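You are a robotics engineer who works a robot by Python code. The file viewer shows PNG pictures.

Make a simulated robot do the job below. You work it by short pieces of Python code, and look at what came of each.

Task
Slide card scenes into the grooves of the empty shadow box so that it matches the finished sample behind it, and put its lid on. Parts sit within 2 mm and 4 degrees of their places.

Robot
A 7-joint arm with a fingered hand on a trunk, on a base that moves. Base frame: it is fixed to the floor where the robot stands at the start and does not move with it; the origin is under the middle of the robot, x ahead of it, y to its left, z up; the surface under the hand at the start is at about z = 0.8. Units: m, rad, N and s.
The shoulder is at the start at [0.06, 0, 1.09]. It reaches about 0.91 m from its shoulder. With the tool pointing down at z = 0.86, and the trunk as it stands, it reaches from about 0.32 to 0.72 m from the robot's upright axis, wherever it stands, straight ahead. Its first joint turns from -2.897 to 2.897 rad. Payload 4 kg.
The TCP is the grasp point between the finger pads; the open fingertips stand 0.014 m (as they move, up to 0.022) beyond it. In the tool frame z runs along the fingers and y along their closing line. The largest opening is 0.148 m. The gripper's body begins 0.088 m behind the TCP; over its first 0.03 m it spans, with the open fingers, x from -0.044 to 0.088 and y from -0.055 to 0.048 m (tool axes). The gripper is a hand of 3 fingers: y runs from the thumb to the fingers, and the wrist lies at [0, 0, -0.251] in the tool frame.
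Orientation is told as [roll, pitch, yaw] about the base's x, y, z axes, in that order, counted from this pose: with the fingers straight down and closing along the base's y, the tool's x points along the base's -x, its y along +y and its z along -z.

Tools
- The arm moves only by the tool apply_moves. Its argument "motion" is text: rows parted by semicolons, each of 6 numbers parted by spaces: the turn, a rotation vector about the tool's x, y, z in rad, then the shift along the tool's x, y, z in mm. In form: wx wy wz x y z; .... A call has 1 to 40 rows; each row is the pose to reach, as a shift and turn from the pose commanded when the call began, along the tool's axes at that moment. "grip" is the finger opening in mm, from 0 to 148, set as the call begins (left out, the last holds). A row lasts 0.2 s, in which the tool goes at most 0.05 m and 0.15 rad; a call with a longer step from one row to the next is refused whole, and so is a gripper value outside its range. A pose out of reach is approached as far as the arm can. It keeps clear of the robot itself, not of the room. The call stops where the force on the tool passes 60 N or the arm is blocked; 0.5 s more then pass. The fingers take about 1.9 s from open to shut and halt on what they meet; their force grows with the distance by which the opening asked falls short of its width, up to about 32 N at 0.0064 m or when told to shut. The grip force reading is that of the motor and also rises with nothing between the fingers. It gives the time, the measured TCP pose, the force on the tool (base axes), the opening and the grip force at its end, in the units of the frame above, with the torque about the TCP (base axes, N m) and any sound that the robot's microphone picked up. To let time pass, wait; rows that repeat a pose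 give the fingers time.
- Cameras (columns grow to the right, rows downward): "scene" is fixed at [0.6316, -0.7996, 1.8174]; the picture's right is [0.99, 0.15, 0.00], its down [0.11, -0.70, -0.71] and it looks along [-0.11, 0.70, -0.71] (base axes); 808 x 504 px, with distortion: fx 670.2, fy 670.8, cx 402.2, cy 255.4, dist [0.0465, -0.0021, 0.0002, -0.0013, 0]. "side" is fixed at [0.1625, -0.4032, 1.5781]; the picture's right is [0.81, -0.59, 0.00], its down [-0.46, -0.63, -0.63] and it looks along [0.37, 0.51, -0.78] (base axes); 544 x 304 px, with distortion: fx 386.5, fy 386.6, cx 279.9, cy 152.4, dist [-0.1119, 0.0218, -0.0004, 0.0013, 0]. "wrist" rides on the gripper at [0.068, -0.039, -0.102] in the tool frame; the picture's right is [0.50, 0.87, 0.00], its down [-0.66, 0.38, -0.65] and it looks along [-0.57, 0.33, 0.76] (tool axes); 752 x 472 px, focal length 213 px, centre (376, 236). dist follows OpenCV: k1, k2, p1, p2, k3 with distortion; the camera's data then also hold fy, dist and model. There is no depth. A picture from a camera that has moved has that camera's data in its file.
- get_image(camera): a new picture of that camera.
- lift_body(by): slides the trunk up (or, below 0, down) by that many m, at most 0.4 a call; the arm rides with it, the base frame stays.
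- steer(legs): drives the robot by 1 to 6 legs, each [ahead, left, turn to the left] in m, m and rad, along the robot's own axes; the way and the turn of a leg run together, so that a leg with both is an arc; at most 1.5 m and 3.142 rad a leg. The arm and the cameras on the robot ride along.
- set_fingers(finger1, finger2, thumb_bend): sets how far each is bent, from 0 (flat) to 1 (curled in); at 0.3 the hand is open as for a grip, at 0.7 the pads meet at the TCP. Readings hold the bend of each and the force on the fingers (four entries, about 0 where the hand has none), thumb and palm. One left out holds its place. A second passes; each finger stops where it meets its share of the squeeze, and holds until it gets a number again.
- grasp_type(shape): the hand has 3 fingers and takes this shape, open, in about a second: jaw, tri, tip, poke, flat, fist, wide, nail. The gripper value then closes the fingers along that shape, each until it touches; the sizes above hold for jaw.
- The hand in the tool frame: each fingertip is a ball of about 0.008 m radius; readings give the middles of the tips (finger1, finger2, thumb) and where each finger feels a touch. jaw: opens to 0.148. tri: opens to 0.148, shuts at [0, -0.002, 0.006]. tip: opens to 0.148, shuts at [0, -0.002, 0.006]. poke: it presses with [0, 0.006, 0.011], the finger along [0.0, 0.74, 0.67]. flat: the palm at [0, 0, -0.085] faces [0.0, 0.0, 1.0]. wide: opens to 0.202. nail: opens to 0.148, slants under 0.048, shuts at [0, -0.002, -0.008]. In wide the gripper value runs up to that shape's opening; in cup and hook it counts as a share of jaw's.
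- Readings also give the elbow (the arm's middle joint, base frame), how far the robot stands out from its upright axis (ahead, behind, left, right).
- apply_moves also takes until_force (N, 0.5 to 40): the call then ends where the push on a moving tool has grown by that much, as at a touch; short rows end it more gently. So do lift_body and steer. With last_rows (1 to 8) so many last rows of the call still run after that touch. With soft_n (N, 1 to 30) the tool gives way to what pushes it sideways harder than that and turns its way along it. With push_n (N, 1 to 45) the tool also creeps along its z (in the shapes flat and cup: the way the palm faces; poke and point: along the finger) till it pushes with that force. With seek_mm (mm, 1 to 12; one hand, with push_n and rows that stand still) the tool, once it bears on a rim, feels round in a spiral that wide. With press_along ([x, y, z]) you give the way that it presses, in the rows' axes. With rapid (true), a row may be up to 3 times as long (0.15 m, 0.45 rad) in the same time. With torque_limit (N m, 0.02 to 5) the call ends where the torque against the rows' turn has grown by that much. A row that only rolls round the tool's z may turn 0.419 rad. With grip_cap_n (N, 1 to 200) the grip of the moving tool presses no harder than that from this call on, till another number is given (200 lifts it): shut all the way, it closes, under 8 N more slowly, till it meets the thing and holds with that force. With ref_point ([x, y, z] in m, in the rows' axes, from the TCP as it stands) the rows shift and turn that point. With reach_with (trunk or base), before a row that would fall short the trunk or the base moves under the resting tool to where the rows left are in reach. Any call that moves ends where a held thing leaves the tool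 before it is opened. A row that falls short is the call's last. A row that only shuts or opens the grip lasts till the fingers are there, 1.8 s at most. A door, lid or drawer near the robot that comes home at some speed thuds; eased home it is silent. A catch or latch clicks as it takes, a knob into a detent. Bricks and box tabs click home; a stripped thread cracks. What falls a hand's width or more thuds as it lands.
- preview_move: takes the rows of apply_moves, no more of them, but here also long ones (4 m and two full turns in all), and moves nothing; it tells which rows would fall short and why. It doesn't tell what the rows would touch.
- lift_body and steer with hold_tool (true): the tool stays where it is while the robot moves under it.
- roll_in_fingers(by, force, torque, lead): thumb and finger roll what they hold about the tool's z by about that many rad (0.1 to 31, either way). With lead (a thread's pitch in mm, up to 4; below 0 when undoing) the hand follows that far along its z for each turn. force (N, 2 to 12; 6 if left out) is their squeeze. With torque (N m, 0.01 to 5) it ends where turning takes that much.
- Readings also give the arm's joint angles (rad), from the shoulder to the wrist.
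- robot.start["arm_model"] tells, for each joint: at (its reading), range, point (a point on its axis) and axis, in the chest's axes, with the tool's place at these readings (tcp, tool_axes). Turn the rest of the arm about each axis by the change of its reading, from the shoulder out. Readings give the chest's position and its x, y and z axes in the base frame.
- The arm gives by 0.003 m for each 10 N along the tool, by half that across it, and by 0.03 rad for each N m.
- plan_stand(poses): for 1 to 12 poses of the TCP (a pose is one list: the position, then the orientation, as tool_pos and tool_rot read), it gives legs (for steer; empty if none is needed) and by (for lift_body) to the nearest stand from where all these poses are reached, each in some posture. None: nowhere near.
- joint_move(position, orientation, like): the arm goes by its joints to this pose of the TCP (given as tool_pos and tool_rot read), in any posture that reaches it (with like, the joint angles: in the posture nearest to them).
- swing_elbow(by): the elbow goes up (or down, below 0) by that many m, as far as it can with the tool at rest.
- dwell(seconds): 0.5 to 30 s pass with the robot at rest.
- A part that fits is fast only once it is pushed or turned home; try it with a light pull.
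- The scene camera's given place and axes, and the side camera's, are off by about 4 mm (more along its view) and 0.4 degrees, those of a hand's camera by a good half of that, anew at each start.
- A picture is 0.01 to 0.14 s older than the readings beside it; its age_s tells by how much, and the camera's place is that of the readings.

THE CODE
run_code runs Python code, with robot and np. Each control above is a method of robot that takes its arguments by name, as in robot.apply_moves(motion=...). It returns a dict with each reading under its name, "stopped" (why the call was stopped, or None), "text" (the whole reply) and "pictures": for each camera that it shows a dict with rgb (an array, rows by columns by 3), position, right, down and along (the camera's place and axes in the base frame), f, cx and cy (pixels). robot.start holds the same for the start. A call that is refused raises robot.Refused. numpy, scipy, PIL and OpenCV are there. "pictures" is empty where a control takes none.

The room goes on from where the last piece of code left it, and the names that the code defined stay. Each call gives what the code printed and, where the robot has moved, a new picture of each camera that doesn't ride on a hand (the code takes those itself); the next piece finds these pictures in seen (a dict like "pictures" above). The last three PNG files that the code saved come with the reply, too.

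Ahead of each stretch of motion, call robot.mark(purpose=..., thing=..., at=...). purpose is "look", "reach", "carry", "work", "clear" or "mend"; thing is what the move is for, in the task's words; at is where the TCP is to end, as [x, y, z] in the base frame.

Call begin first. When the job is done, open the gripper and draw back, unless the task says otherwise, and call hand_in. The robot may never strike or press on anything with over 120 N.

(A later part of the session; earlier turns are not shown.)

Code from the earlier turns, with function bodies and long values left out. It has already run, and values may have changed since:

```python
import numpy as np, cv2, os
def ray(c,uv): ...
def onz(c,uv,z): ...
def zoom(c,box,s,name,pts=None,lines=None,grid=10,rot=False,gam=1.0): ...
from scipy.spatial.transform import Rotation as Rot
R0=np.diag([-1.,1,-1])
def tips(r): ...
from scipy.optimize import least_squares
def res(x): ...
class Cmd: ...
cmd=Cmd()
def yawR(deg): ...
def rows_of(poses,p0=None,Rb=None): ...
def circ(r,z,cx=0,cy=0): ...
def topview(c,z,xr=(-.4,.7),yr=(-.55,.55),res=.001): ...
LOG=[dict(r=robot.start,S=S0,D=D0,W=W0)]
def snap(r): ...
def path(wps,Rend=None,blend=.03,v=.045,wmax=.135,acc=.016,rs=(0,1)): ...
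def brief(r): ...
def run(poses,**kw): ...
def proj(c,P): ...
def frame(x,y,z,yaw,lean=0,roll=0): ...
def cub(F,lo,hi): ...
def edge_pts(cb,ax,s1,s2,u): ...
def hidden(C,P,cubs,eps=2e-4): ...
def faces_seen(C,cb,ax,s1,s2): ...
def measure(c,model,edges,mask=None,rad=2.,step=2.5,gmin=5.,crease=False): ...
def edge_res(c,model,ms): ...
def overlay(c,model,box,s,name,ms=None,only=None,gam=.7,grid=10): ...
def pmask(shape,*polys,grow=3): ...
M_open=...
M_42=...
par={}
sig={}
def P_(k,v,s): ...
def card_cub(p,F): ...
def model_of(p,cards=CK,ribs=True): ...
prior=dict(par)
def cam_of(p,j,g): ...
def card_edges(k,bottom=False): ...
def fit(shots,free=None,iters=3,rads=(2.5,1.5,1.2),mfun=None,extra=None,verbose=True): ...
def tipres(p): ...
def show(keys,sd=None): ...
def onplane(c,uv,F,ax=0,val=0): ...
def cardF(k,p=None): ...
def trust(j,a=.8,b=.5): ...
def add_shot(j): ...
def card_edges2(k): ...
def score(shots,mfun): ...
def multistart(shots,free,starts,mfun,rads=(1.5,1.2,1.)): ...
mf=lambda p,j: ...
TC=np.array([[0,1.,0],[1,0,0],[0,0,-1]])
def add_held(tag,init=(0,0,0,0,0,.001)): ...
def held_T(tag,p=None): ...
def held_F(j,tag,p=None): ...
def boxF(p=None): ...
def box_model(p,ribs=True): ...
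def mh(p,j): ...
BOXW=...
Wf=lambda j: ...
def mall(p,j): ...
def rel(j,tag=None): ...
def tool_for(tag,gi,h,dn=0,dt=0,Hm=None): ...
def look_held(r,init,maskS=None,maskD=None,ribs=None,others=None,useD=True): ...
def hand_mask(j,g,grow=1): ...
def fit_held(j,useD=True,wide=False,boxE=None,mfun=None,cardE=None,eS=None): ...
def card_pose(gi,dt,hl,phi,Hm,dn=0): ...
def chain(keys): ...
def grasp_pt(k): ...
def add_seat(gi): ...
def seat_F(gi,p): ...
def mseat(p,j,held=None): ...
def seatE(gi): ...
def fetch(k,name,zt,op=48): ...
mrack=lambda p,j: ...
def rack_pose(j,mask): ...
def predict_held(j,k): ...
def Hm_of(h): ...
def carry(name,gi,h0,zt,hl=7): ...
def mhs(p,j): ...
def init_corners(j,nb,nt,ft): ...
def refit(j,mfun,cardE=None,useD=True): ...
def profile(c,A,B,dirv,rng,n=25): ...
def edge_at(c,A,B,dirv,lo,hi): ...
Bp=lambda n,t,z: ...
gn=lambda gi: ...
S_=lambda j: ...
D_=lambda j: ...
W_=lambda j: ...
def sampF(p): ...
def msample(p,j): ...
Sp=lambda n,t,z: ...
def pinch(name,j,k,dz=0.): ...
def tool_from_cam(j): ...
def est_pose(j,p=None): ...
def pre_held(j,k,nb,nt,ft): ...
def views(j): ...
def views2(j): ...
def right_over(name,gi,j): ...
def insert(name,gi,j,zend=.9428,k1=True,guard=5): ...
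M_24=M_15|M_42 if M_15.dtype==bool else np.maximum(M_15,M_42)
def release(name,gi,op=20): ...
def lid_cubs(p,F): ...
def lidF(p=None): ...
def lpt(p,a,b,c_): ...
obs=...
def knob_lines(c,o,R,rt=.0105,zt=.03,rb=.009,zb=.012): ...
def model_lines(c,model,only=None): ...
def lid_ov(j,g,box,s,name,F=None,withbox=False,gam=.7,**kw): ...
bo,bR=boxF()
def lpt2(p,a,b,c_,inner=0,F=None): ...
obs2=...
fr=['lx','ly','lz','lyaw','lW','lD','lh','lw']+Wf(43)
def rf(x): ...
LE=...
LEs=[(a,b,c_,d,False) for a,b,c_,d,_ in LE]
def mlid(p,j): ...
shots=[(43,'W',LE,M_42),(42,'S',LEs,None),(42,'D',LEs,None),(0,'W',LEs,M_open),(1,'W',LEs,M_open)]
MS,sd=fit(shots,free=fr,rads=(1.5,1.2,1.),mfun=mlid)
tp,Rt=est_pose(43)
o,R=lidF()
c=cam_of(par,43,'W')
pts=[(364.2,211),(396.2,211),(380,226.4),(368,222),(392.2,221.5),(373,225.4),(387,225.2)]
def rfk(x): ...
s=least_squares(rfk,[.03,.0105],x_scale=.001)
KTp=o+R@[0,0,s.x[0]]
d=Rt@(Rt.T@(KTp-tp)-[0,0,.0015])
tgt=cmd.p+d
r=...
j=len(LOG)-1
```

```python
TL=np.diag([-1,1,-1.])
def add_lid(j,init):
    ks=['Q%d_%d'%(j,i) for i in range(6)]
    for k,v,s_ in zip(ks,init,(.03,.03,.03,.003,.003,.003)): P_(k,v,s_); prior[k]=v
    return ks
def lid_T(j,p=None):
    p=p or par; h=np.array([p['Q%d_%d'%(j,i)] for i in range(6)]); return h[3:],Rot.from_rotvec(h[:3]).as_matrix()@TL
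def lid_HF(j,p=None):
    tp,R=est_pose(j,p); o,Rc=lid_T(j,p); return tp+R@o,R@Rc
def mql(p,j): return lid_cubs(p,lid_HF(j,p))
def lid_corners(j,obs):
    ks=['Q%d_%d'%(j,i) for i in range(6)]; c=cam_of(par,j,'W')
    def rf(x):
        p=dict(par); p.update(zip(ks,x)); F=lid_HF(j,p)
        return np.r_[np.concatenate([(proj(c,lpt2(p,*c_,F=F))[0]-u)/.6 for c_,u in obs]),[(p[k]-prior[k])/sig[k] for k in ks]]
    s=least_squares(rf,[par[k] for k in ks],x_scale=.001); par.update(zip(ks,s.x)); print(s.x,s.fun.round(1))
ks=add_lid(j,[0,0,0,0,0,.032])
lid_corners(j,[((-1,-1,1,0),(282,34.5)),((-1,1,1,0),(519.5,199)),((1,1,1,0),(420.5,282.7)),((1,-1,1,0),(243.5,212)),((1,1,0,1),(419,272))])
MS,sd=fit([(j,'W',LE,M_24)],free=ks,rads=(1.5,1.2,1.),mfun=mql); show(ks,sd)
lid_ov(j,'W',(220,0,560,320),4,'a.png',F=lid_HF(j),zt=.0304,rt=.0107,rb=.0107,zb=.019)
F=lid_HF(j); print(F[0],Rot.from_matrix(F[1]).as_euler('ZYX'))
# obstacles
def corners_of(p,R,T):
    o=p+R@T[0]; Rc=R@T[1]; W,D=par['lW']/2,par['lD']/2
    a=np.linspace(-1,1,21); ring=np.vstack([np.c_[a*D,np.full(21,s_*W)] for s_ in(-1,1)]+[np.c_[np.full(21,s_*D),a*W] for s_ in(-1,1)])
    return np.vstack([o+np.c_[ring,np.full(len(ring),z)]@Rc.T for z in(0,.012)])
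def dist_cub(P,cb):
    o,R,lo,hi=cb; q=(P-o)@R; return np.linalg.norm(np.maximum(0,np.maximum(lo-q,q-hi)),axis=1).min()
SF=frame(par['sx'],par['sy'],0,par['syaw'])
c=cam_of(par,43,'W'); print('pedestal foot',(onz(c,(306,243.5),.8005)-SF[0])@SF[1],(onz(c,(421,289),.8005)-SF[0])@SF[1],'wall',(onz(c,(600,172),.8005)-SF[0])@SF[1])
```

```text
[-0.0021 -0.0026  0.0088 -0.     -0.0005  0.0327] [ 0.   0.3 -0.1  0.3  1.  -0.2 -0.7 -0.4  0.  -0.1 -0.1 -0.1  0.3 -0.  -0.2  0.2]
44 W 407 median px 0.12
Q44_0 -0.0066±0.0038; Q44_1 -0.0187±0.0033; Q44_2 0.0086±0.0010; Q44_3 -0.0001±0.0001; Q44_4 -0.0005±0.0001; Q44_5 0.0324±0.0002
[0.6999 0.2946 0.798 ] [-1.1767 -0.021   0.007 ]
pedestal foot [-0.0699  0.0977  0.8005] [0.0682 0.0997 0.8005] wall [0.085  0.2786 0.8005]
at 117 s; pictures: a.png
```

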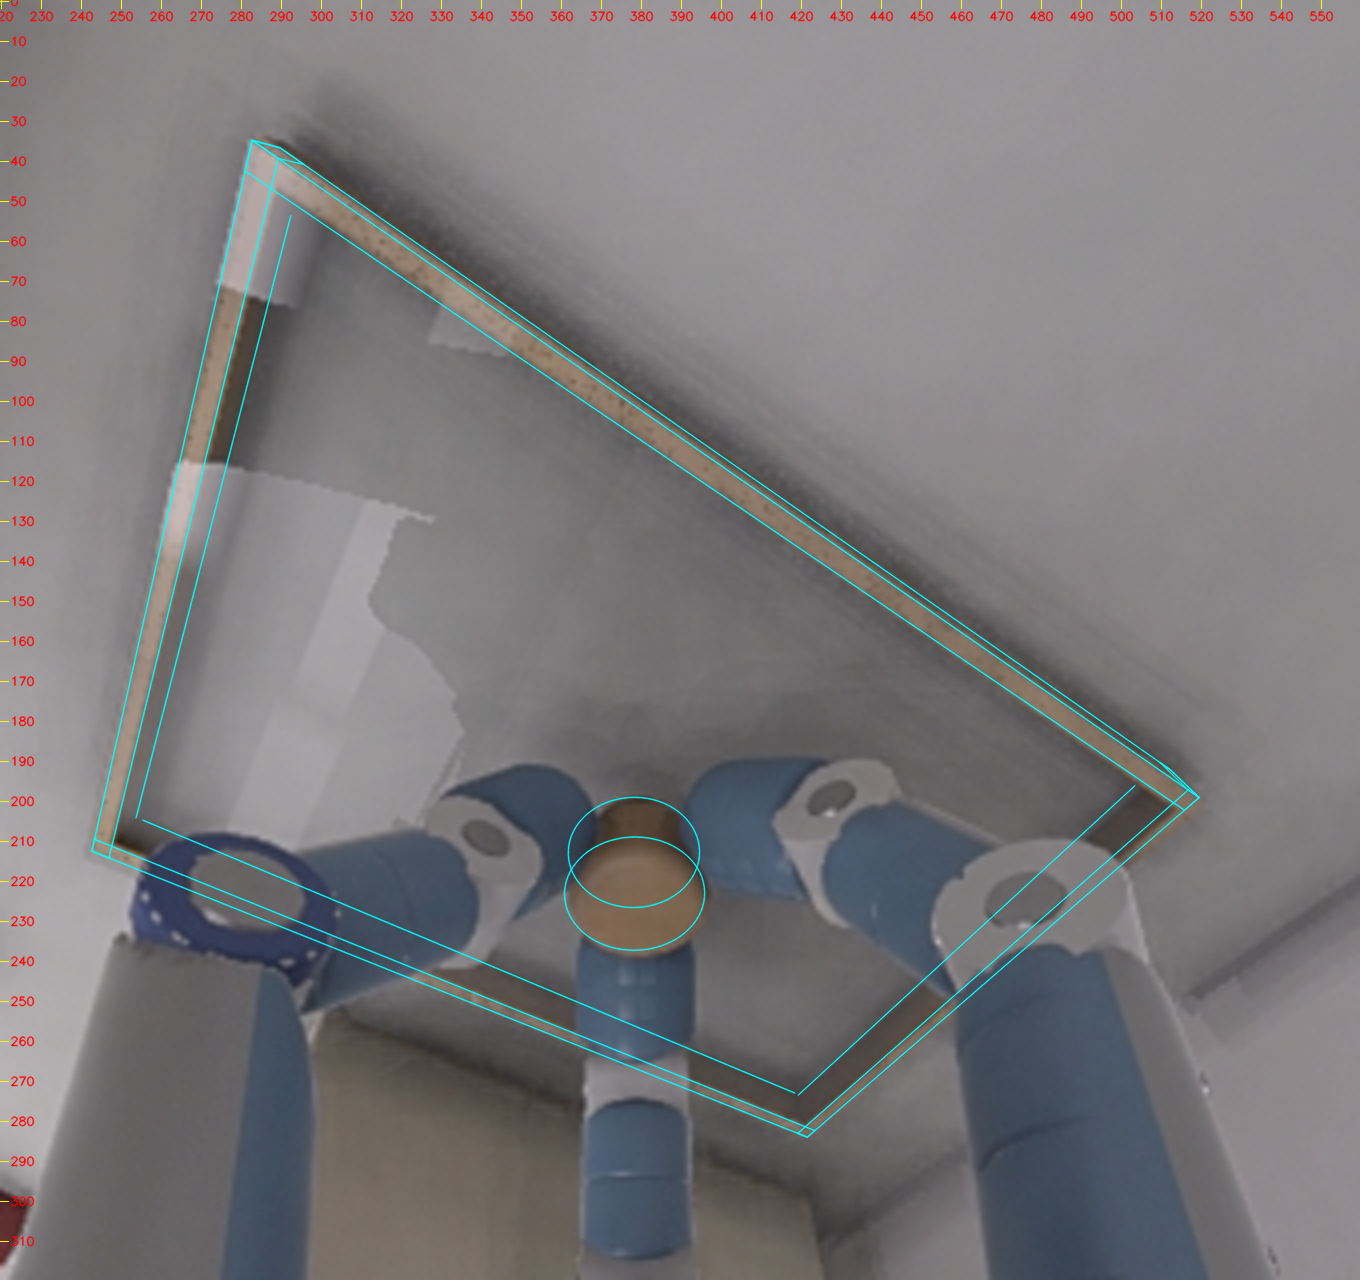

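```python
Q0=[0,0,.0087,0,-.0005,.0322]; par.update(zip(ks,Q0)); T=lid_T(j)
def lid_pose(T,hz,dn=0,dt=0,dyaw=0,tn=0,tt=0):
    """tool pose that puts the lid's skirt bottom hz (mm) above the rim; the lid's x points to the box's front; tn, tt: turns about n and t"""
    o,R=boxF(); Rc=R@Rot.from_rotvec([tn,tt,0]).as_matrix()@Rot.from_euler('z',np.pi+dyaw).as_matrix(); oc=o+R@[dn/1000,dt/1000,hz/1000]
    Rt=Rc@T[1].T; return oc-Rt@T[0],Rt
pt,Rt=lid_pose(T,9)
print(pt,Rot.from_matrix(Rt@R0.T).as_euler('xyz'))
nn_=bR[:,0]; tt_=bR[:,1]
w1=cmd.p+[0,0,.03]; w2=cmd.p-nn_*.015+tt_*.012; w2[2]=.985
ps=path([w1,w2,[pt[0],pt[1],.985],pt],Rt,blend=[.015,.04,.02],rs=(.33,.93),acc=.012,wmax=.14)
OBS={'ped':cub(SF,[-.072,-.102,.8],[.072,.102,.912]),'splate':cub(SF,[-.062,-.09,.9],[.062,.09,.928]),'sample':cub(SF,[-.054,-.081,.9],[.054,.081,1.04]),
     'wall':cub(SF,[.08,-1,0],[.3,1,2]),'box':cub(boxF(),[-.05,-.077,-.125],[.05,.077,0])}
prev=(cmd.p,cmd.R)
for p_,R_ in ps:
    out=[]
    for pp,RR in (((p_+prev[0])/2,prev[1]@Rot.from_rotvec(Rot.from_matrix(prev[1].T@R_).as_rotvec()/2).as_matrix()),(p_,R_)):
        P=corners_of(pp,RR,T); out.append([dist_cub(P,cb) for cb in OBS.values()])
    print(p_.round(3),round(Rot.from_matrix(R_@R0.T).as_euler('xyz')[2],2),(np.min(out,0)*1000).round(0)); prev=(p_,R_)
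print(len(ps))
```

```text
[0.5065 0.2647 0.9651] [ 0.     0.    -2.753]
[0.7   0.294 0.838] -1.17 [25. 90. 94. 39. 60.]
[0.699 0.294 0.857] -1.17 [26. 74. 79. 39. 60.]
[0.696 0.295 0.887] -1.17 [27. 52. 60. 41. 57.]
[0.69  0.297 0.928] -1.17 [30. 44. 53. 45. 52.]
[0.686 0.298 0.953] -1.27 [31. 42. 51. 49. 45.]
[0.678 0.298 0.969] -1.41 [31. 35. 43. 49. 35.]
[0.665 0.296 0.98 ] -1.55 [36. 35. 38. 54. 29.]
[0.649 0.293 0.985] -1.69 [41. 35. 34. 66. 27.]
[0.631 0.29  0.985] -1.83 [42. 34. 33. 82. 29.]
[0.614 0.286 0.985] -1.97 [ 45.  42.  45. 100.  29.]
[0.597 0.283 0.985] -2.11 [ 56.  59.  65. 119.  29.]
[0.579 0.279 0.985] -2.25 [ 66.  72.  80. 141.  29.]
[0.562 0.276 0.985] -2.39 [ 73.  80.  88. 164.  29.]
[0.545 0.272 0.985] -2.53 [ 77.  84.  93. 189.  29.]
[0.529 0.269 0.985] -2.66 [ 88.  96. 105. 214.  29.]
[0.517 0.267 0.984] -2.75 [102. 111. 120. 236.  28.]
[0.507 0.265 0.971] -2.75 [112. 123. 133. 251.  15.]
[0.506 0.265 0.965] -2.75 [115. 127. 138. 256.   9.]
18
at 117 s; pictures: none, as the robot has not moved
```

```python
robot.mark(purpose='carry',thing='lid',at=[float(v) for v in pt])
r=run(ps+[ps[-1]]); brief(r); print(r.get('touch'))
e=snap(r); j=len(LOG)-1; add_shot(j); ks=add_lid(j,Q0)
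zoom(e['W'],(220,0,560,320),4,'a.png',gam=.8)
zoom(e['S'],(375,120,485,275),8,'b.png',gam=.8)
zoom(e['D'],(190,30,290,150),10,'c.png',gam=.8)
```

```text
{'stopped': None, 't': 121.0, 'tool_pos': [0.5069, 0.2639, 0.9648], 'tool_rot': [-0.003, -0.003, -2.753], 'ft_force': [0.4, -0.5, -0.4], 'moment': [-0.01, 0.01, -0.03], 'grip_width': 0.0179, 'finger_force': 20.0, 'finger forces': [18.7, 16.8, 0.0, 0.0, 17.4, 0.0], 'fingertips': [[0.0144, 0.0076, 0.0061], [-0.0129, 0.0059, 0.005], [0.0007, -0.0161, 0.0047]], 'joint angles': [-0.232, 0.52, 0.152, 1.644, -0.086, 0.986, 2.098]}
cmd [0.5065 0.2647 0.9651] [ 0.     0.    -2.753] err mm [ 0.4492 -0.8258 -0.3133]
[[0.01, 0.0064, 0.0066], [-0.0075, 0.0043, 0.0052], [0.0013, -0.0112, 0.0052]]
at 121 s; pictures: scene, side, a.png, b.png, c.png
```

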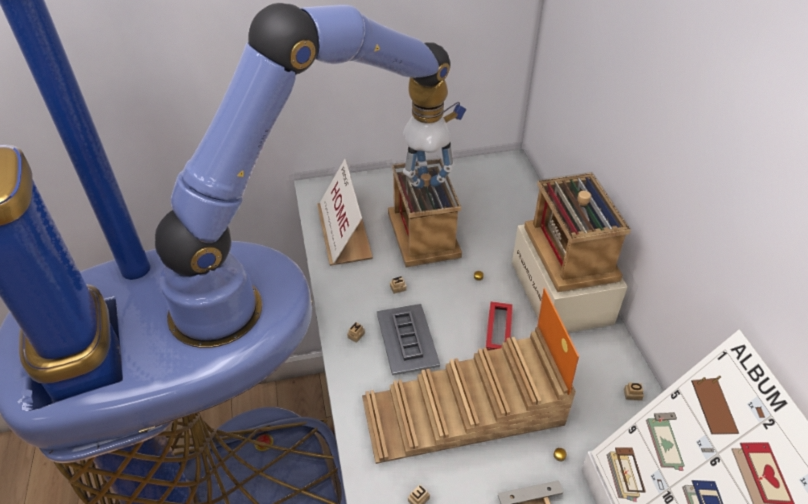

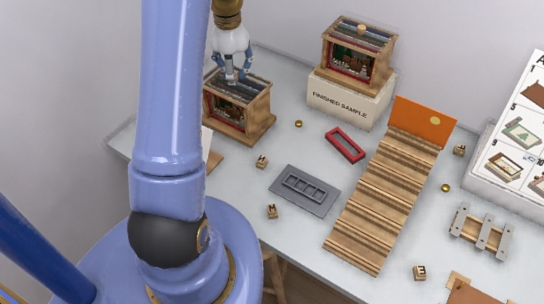

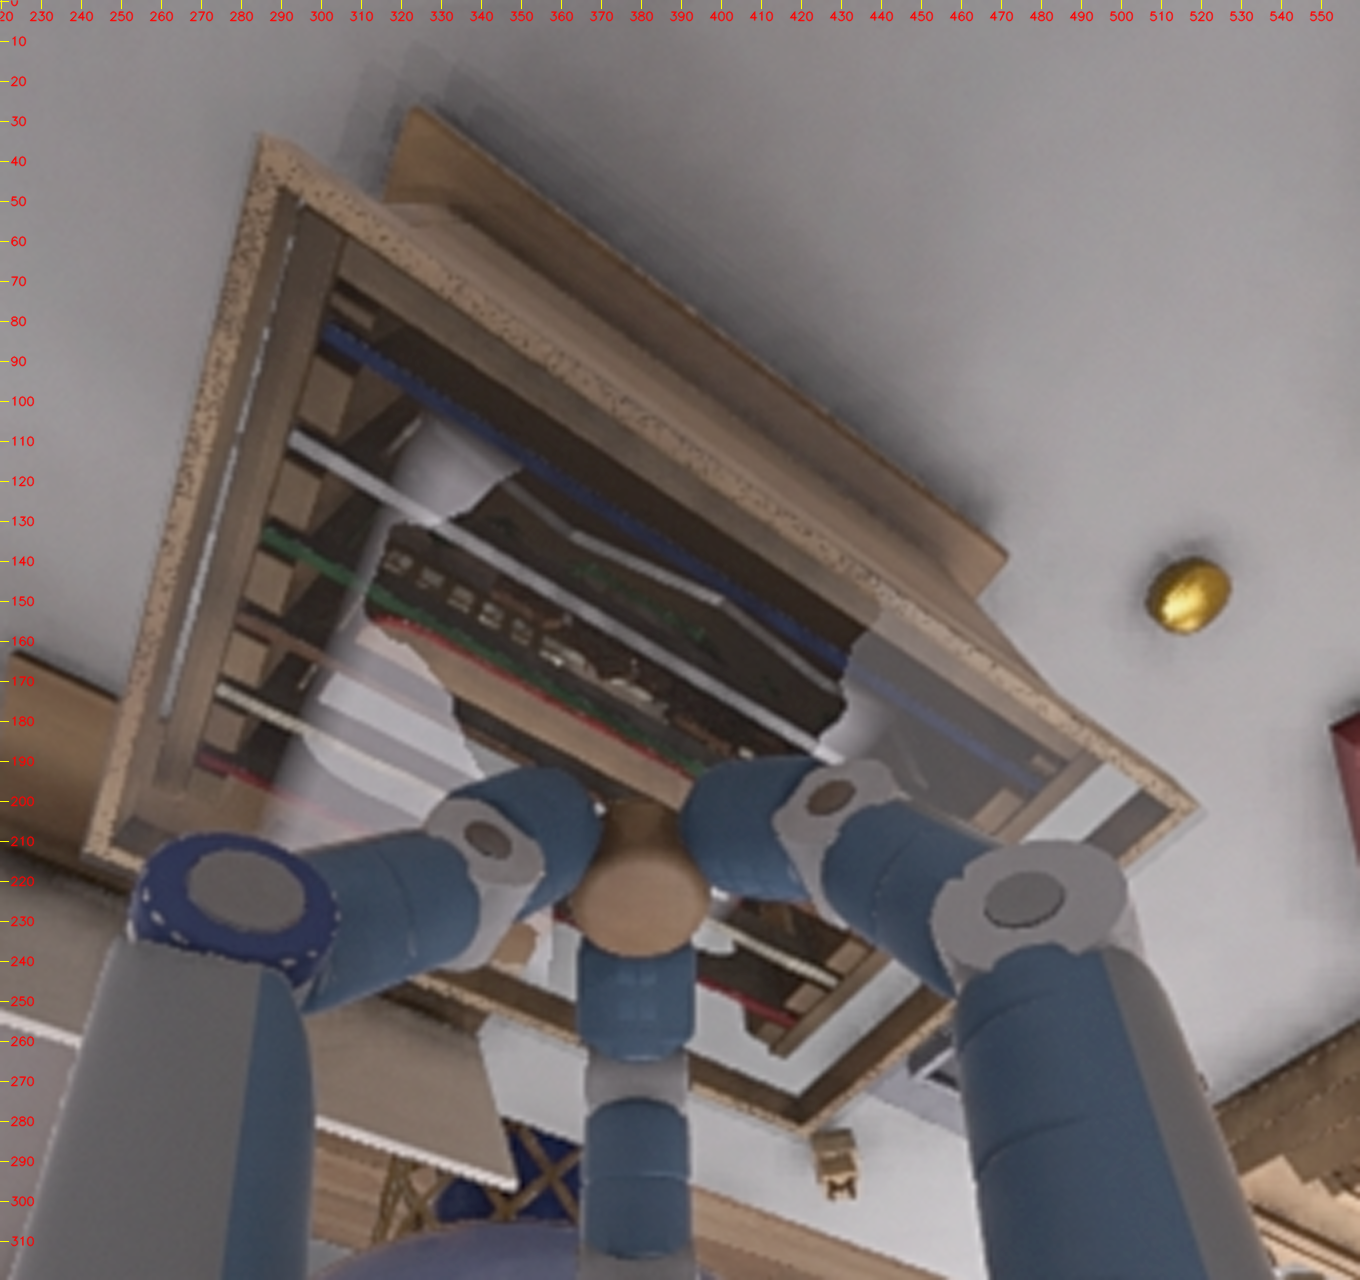

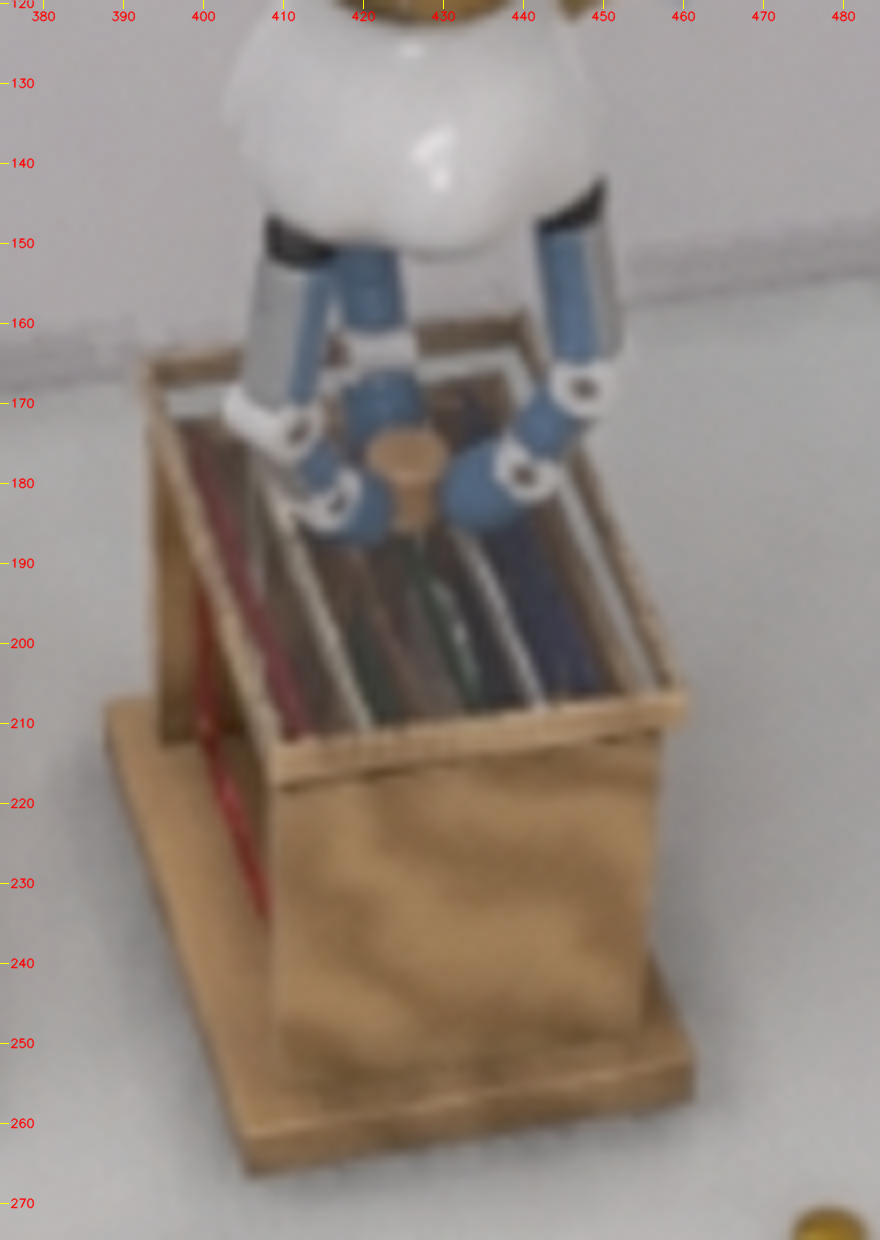

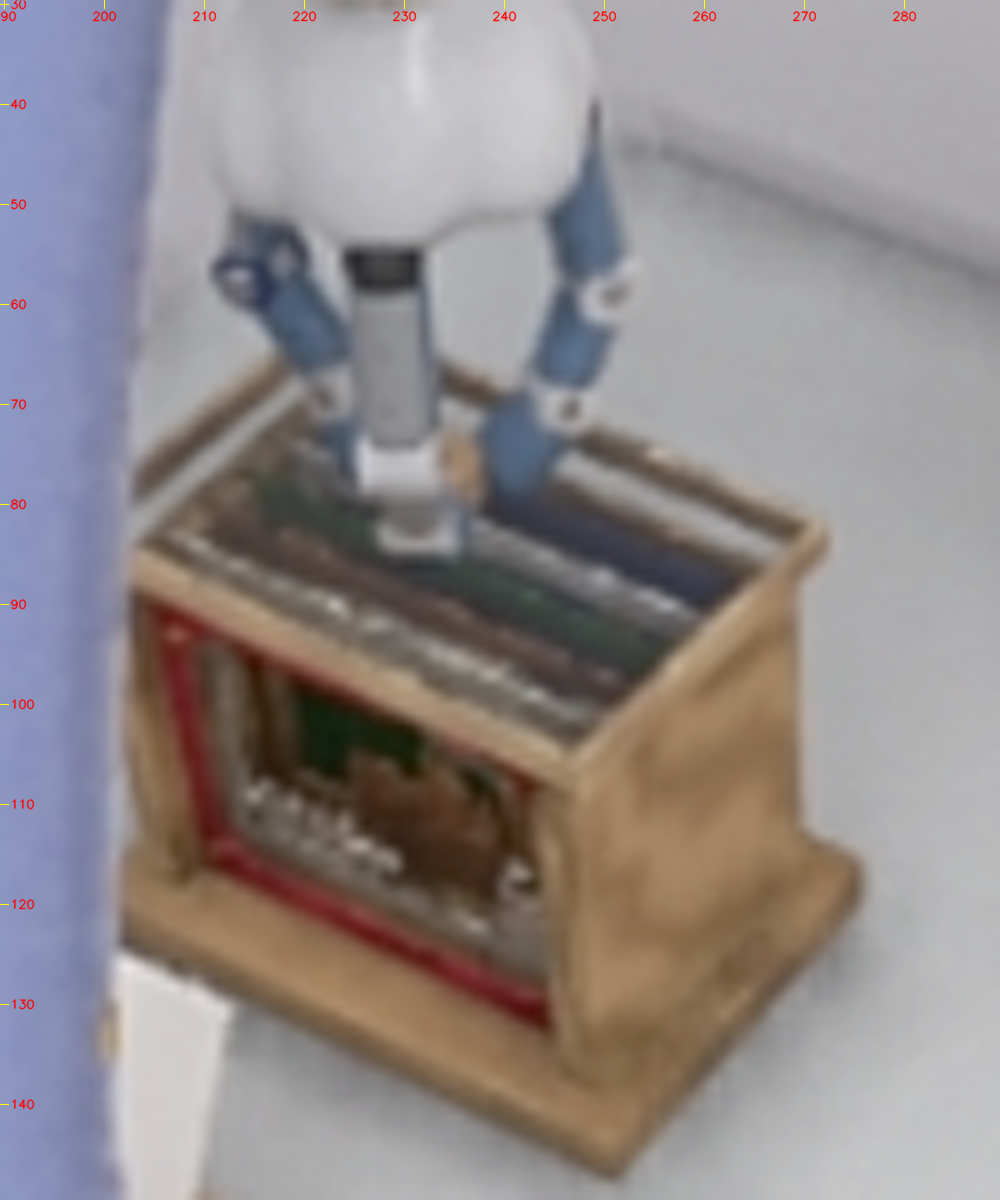

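```python
lid_corners(j,[((-1,-1,1,0),(284.7,32.7)),((-1,1,1,0),(519.7,200.5)),((1,1,1,0),(420.2,283.5)),((1,-1,1,0),(240.3,213.2)),((1,1,0,1),(419.3,273.3))])
def mqb(p,j):
    m=mseat(p,j); m.update(lid_cubs(p,lid_HF(j,p))); return m
MS,sd,s=multistart([(j,'W',BOXW,M_24)],Wf(j),[{Wf(j)[4]:a,Wf(j)[3]:b,Wf(j)[5]:c_} for a in(-.001,0,.001) for b in(-.001,0,.001) for c_ in(0,.001)],mqb,rads=(2.5,1.5,1.)); show(Wf(j))
def lrel(j):
    o,R=lid_HF(j); bo,bR=boxF(); Rr=bR.T@R@Rot.from_euler('z',np.pi).as_matrix()
    print('lid in box frame mm',((o-bo)@bR*1000).round(2),'rot n,t,z',Rot.from_matrix(Rr).as_rotvec().round(4))
lrel(j)
overlay(cam_of(par,j,'W'),mqb(par,j),(230,10,530,300),5,'a.png',grid=20)
zoom(e['W'],(265,20,355,130),12,'b.png',gam=.7)
zoom(e['W'],(400,160,530,295),10,'c.png',gam=.7)
```

```text
[ 0.0162 -0.0156  0.0228  0.0003  0.0001  0.031 ] [-0.2 -0.4 -0.3  0.2  1.   0.5  0.9  0.2 -1.3 -0.2  0.5 -0.5  0.5  0.1  0.2 -0.4]
W45_0 -0.0007; W45_1 -0.0022; W45_2 0.0016; W45_3 -0.0003; W45_4 0.0010; W45_5 0.0009
lid in box frame mm [ 1.12 -1.96 10.14] rot n,t,z [ 0.0156  0.0176 -0.0107]
at 121 s; pictures: a.png, b.png, c.png
```

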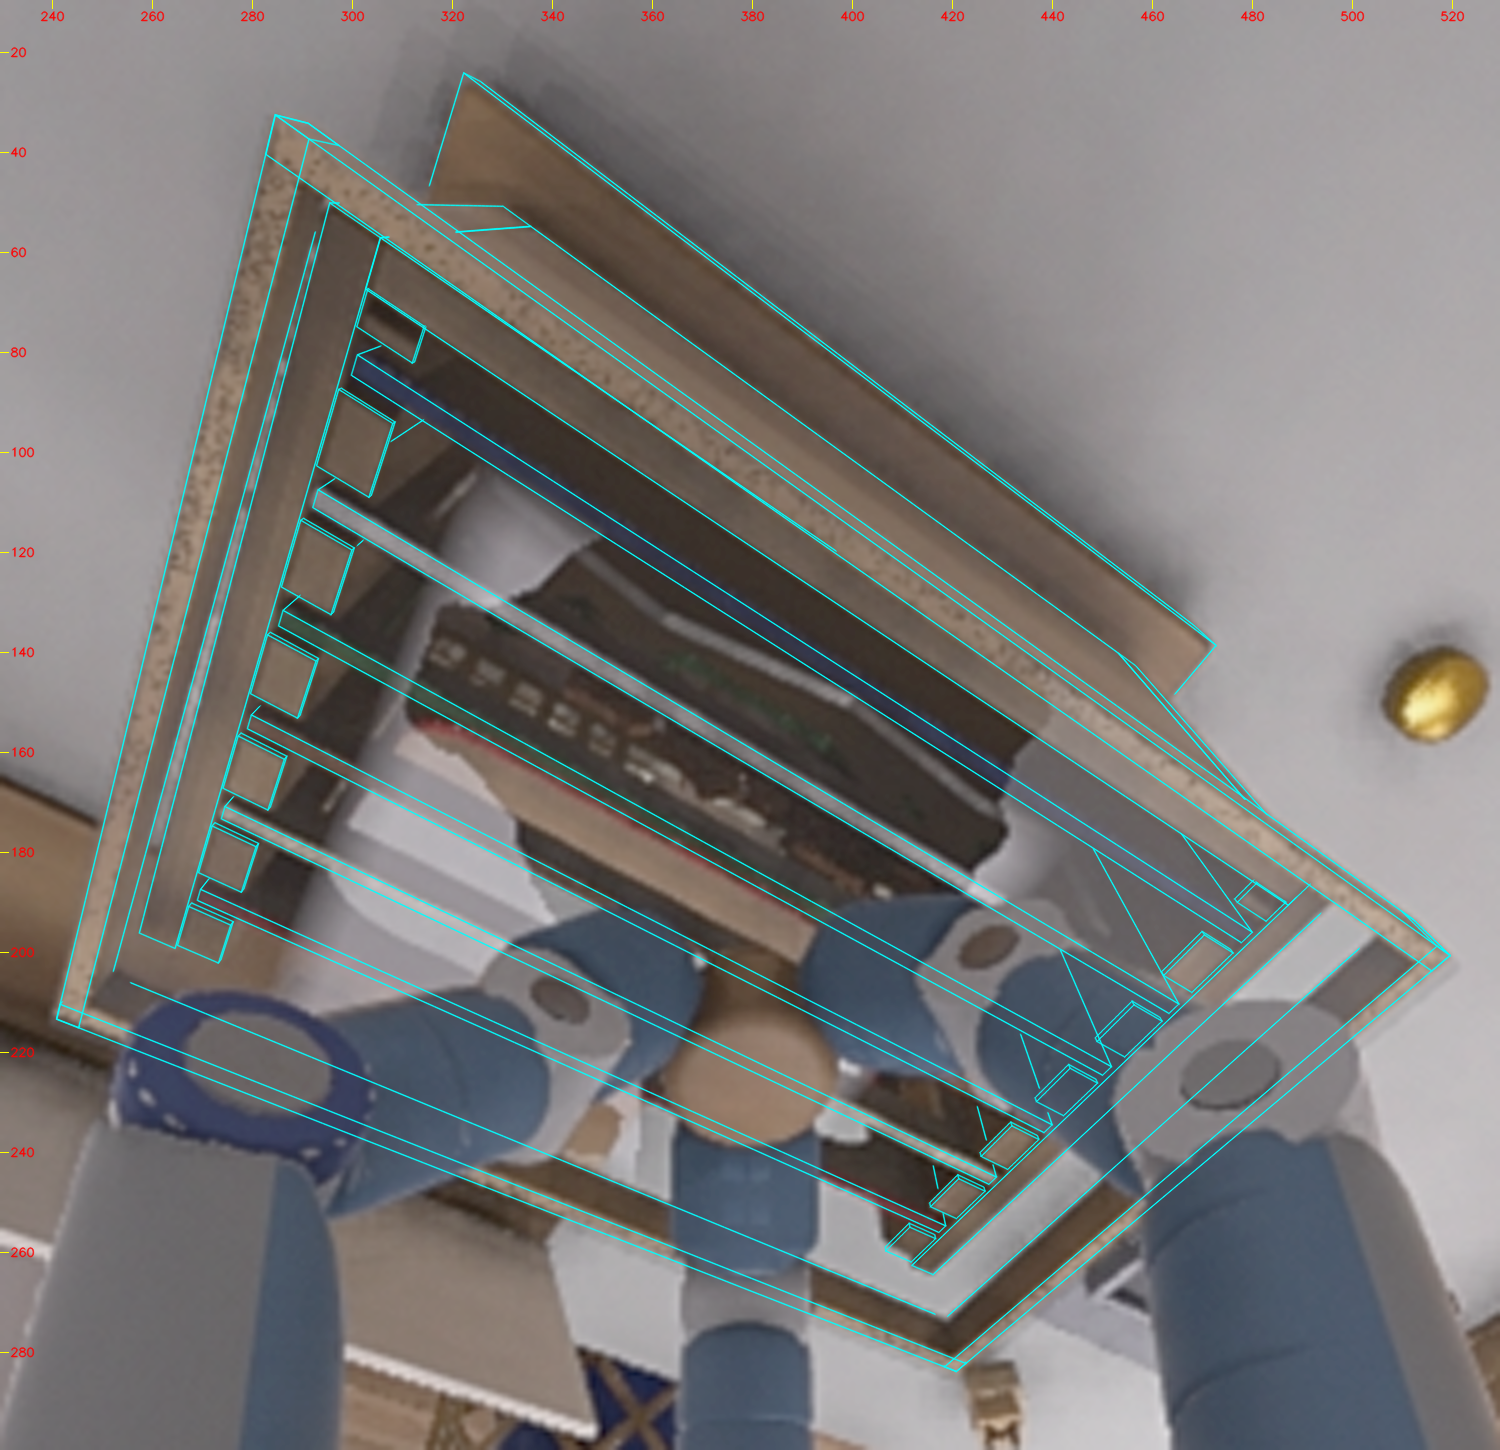

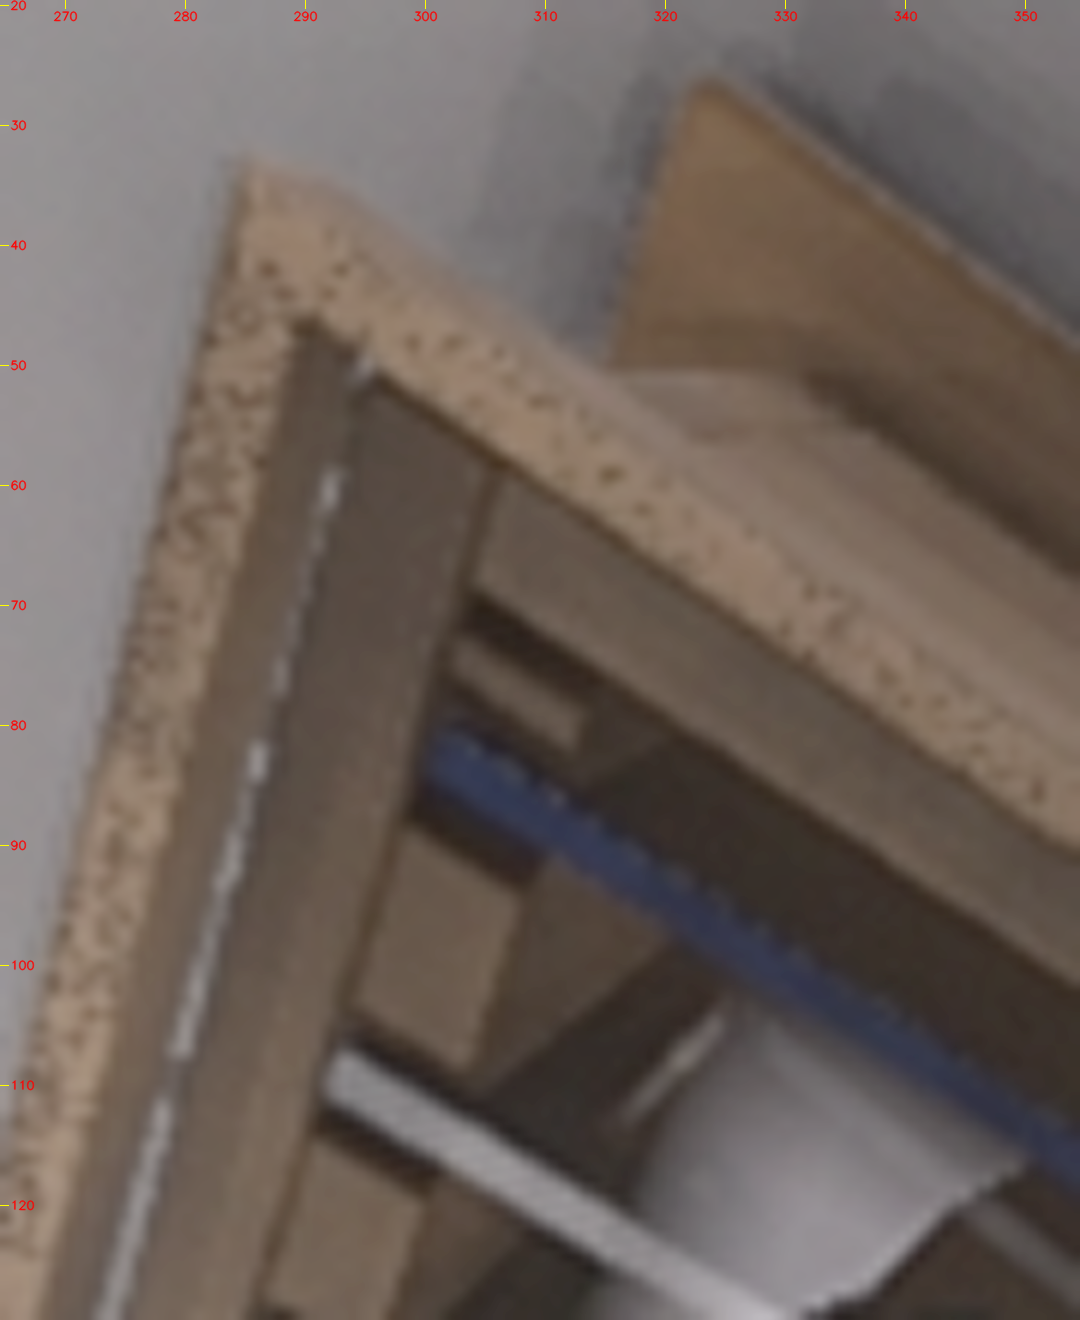

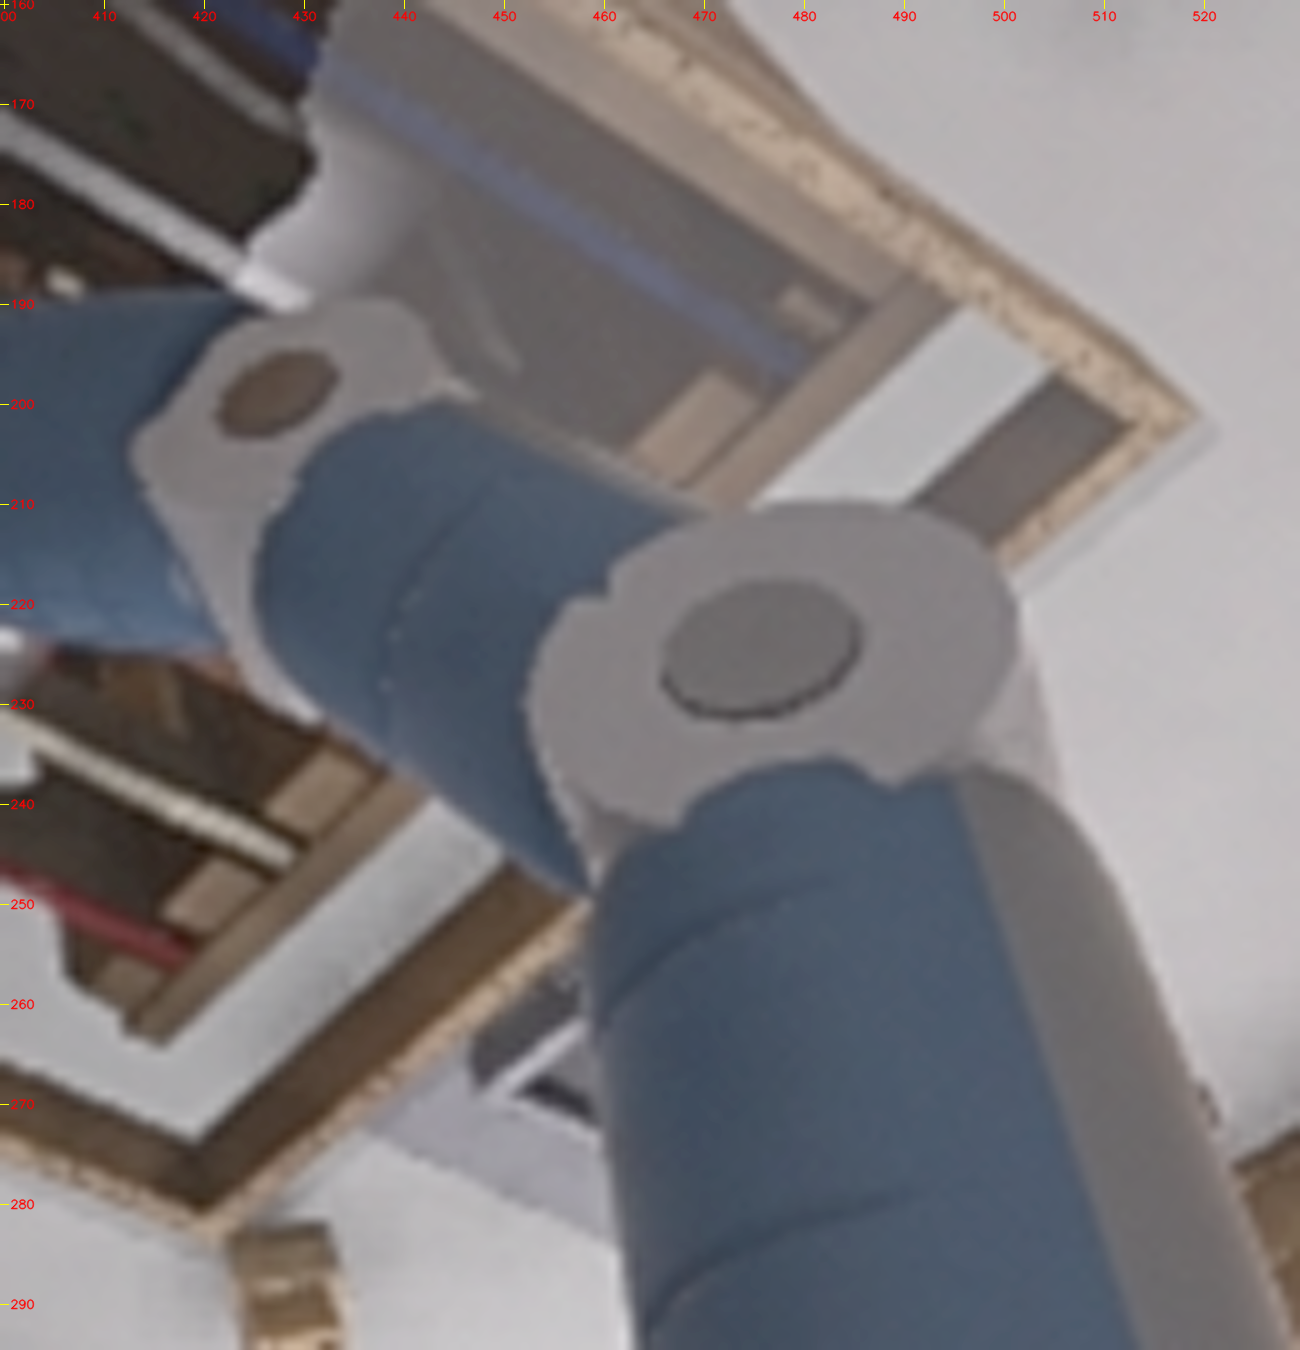

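```python
def mall2(p,jj):
    if jj==43: return lid_cubs(p,lidF(p))
    if jj>=45: return mqb(p,jj)
    return box_model(p)
for k in ('lW','lD','lh','lw'): prior[k]=par[k]
LS=[(j,'W',LE+BOXW,M_24),(j,'S',LEs,hand_mask(j,'S',3)),(j,'D',LEs,hand_mask(j,'D',3)|pmask((304,544),[(0,0),(208,0),(201,150),(0,150)]))]
MS,sd=fit(LS,free=ks+Wf(j),rads=(1.5,1.2,1.),mfun=mall2); show(ks+Wf(j),sd); lrel(j)
sv=dict(par)
fr=ks+Wf(j)+['lW','lD','lh','lw']+Wf(43)
MS,sd=fit(LS+[(43,'W',LE,M_42)],free=fr,rads=(1.2,1.,.8),mfun=mall2); show(fr,sd); lrel(j)
print('inner',par['lW']-2*par['lw'],par['lD']-2*par['lw'],'box',par['bW'],par['bD'])
c=cam_of(par,j,'W'); m=mqb(par,j)
for q in MS[0]:
    if q['e'][0][0] in 'BL': 
        rr=edge_res(c,m,[q])/q['w']; print(q['e'],len(rr),np.median(rr).round(2),np.std(rr).round(2))
overlay(c,m,(230,10,530,300),5,'a.png',grid=20)
overlay(cam_of(par,j,'S'),m,(380,150,470,270),11,'b.png',only=['L','B'])
overlay(cam_of(par,j,'D'),m,(195,55,285,150),12,'c.png',only=['L','B'])
```

```text
45 W 765 median px 0.07
45 S 105 median px 0.09
45 D 85 median px 0.12
Q45_0 0.0038±0.0018; Q45_1 -0.0152±0.0017; Q45_2 0.0217±0.0007; Q45_3 0.0002±0.0000; Q45_4 -0.0001±0.0001; Q45_5 0.0316±0.0001; W45_0 0.0007±0.0008; W45_1 -0.0037±0.0008; W45_2 0.0006±0.0006; W45_3 -0.0005±0.0001; W45_4 0.0009±0.0001; W45_5 0.0008±0.0001
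lid in box frame mm [ 0.92 -1.74  9.47] rot n,t,z [ 0.004   0.0152 -0.0106]
45 W 749 median px 0.06
45 S 107 median px 0.11
45 D 77 median px 0.11
43 W 489 median px 0.07
Q45_0 0.0028±0.0018; Q45_1 -0.0152±0.0020; Q45_2 0.0218±0.0008; Q45_3 0.0001±0.0001; Q45_4 -0.0000±0.0001; Q45_5 0.0319±0.0001; W45_0 -0.0002±0.0009; W45_1 -0.0031±0.0008; W45_2 0.0014±0.0006; W45_3 -0.0004±0.0001; W45_4 0.0010±0.0001; W45_5 0.0009±0.0001; lW 0.1589±0.0001; lD 0.1056±0.0001; lh 0.0097±0.0001; lw 0.0029±0.0000; W43_0 -0.0016±0.0015; W43_1 -0.0004±0.0017; W43_2 -0.0018±0.0008; W43_3 -0.0014±0.0001; W43_4 -0.0036±0.0001; W43_5 0.0011±0.0002
lid in box frame mm [ 0.91 -1.83  9.23] rot n,t,z [ 0.0023  0.0161 -0.0099]
inner 0.15309658306079432 0.09980542586177302 box 0.15187698138195882 0.09760507908825705
('Lf', 1, 0, 0) 59 0.01 0.12
('Lf', 1, 0, 1) 53 -0.04 0.45
('Lf', 1, 1, 1) 57 0.02 0.29
('Lk', 1, 0, 0) 13 -0.02 0.07
('Lk', 1, 0, 1) 18 0.17 0.21
('Lk', 1, 1, 1) 19 0.0 0.14
('Ll', 0, 0, 0) 19 0.12 0.04
('Ll', 0, 0, 1) 21 -0.03 0.18
('Ll', 0, 1, 1) 19 0.08 0.3
('Lr', 0, 0, 1) 53 -0.02 0.26
('Lr', 0, 1, 0) 48 -0.1 0.22
('Lr', 0, 1, 1) 51 0.01 0.31
('Bp', 0, 0, 1) 5 0.0 0.04
('Bp', 0, 1, 1) 8 -0.34 0.33
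('Bp', 1, 1, 0) 60 0.4 0.53
('Bp', 2, 1, 0) 2 0.09 0.01
('Bl', 0, 1, 1) 60 0.28 0.2
('Br', 0, 0, 1) 17 0.18 0.1
('Bl', 1, 1, 1) 4 -0.32 0.05
('Bl', 0, 0, 1) 58 -0.14 0.23
('Br', 0, 1, 1) 15 -0.15 0.18
at 121 s; pictures: a.png, b.png, c.png
```

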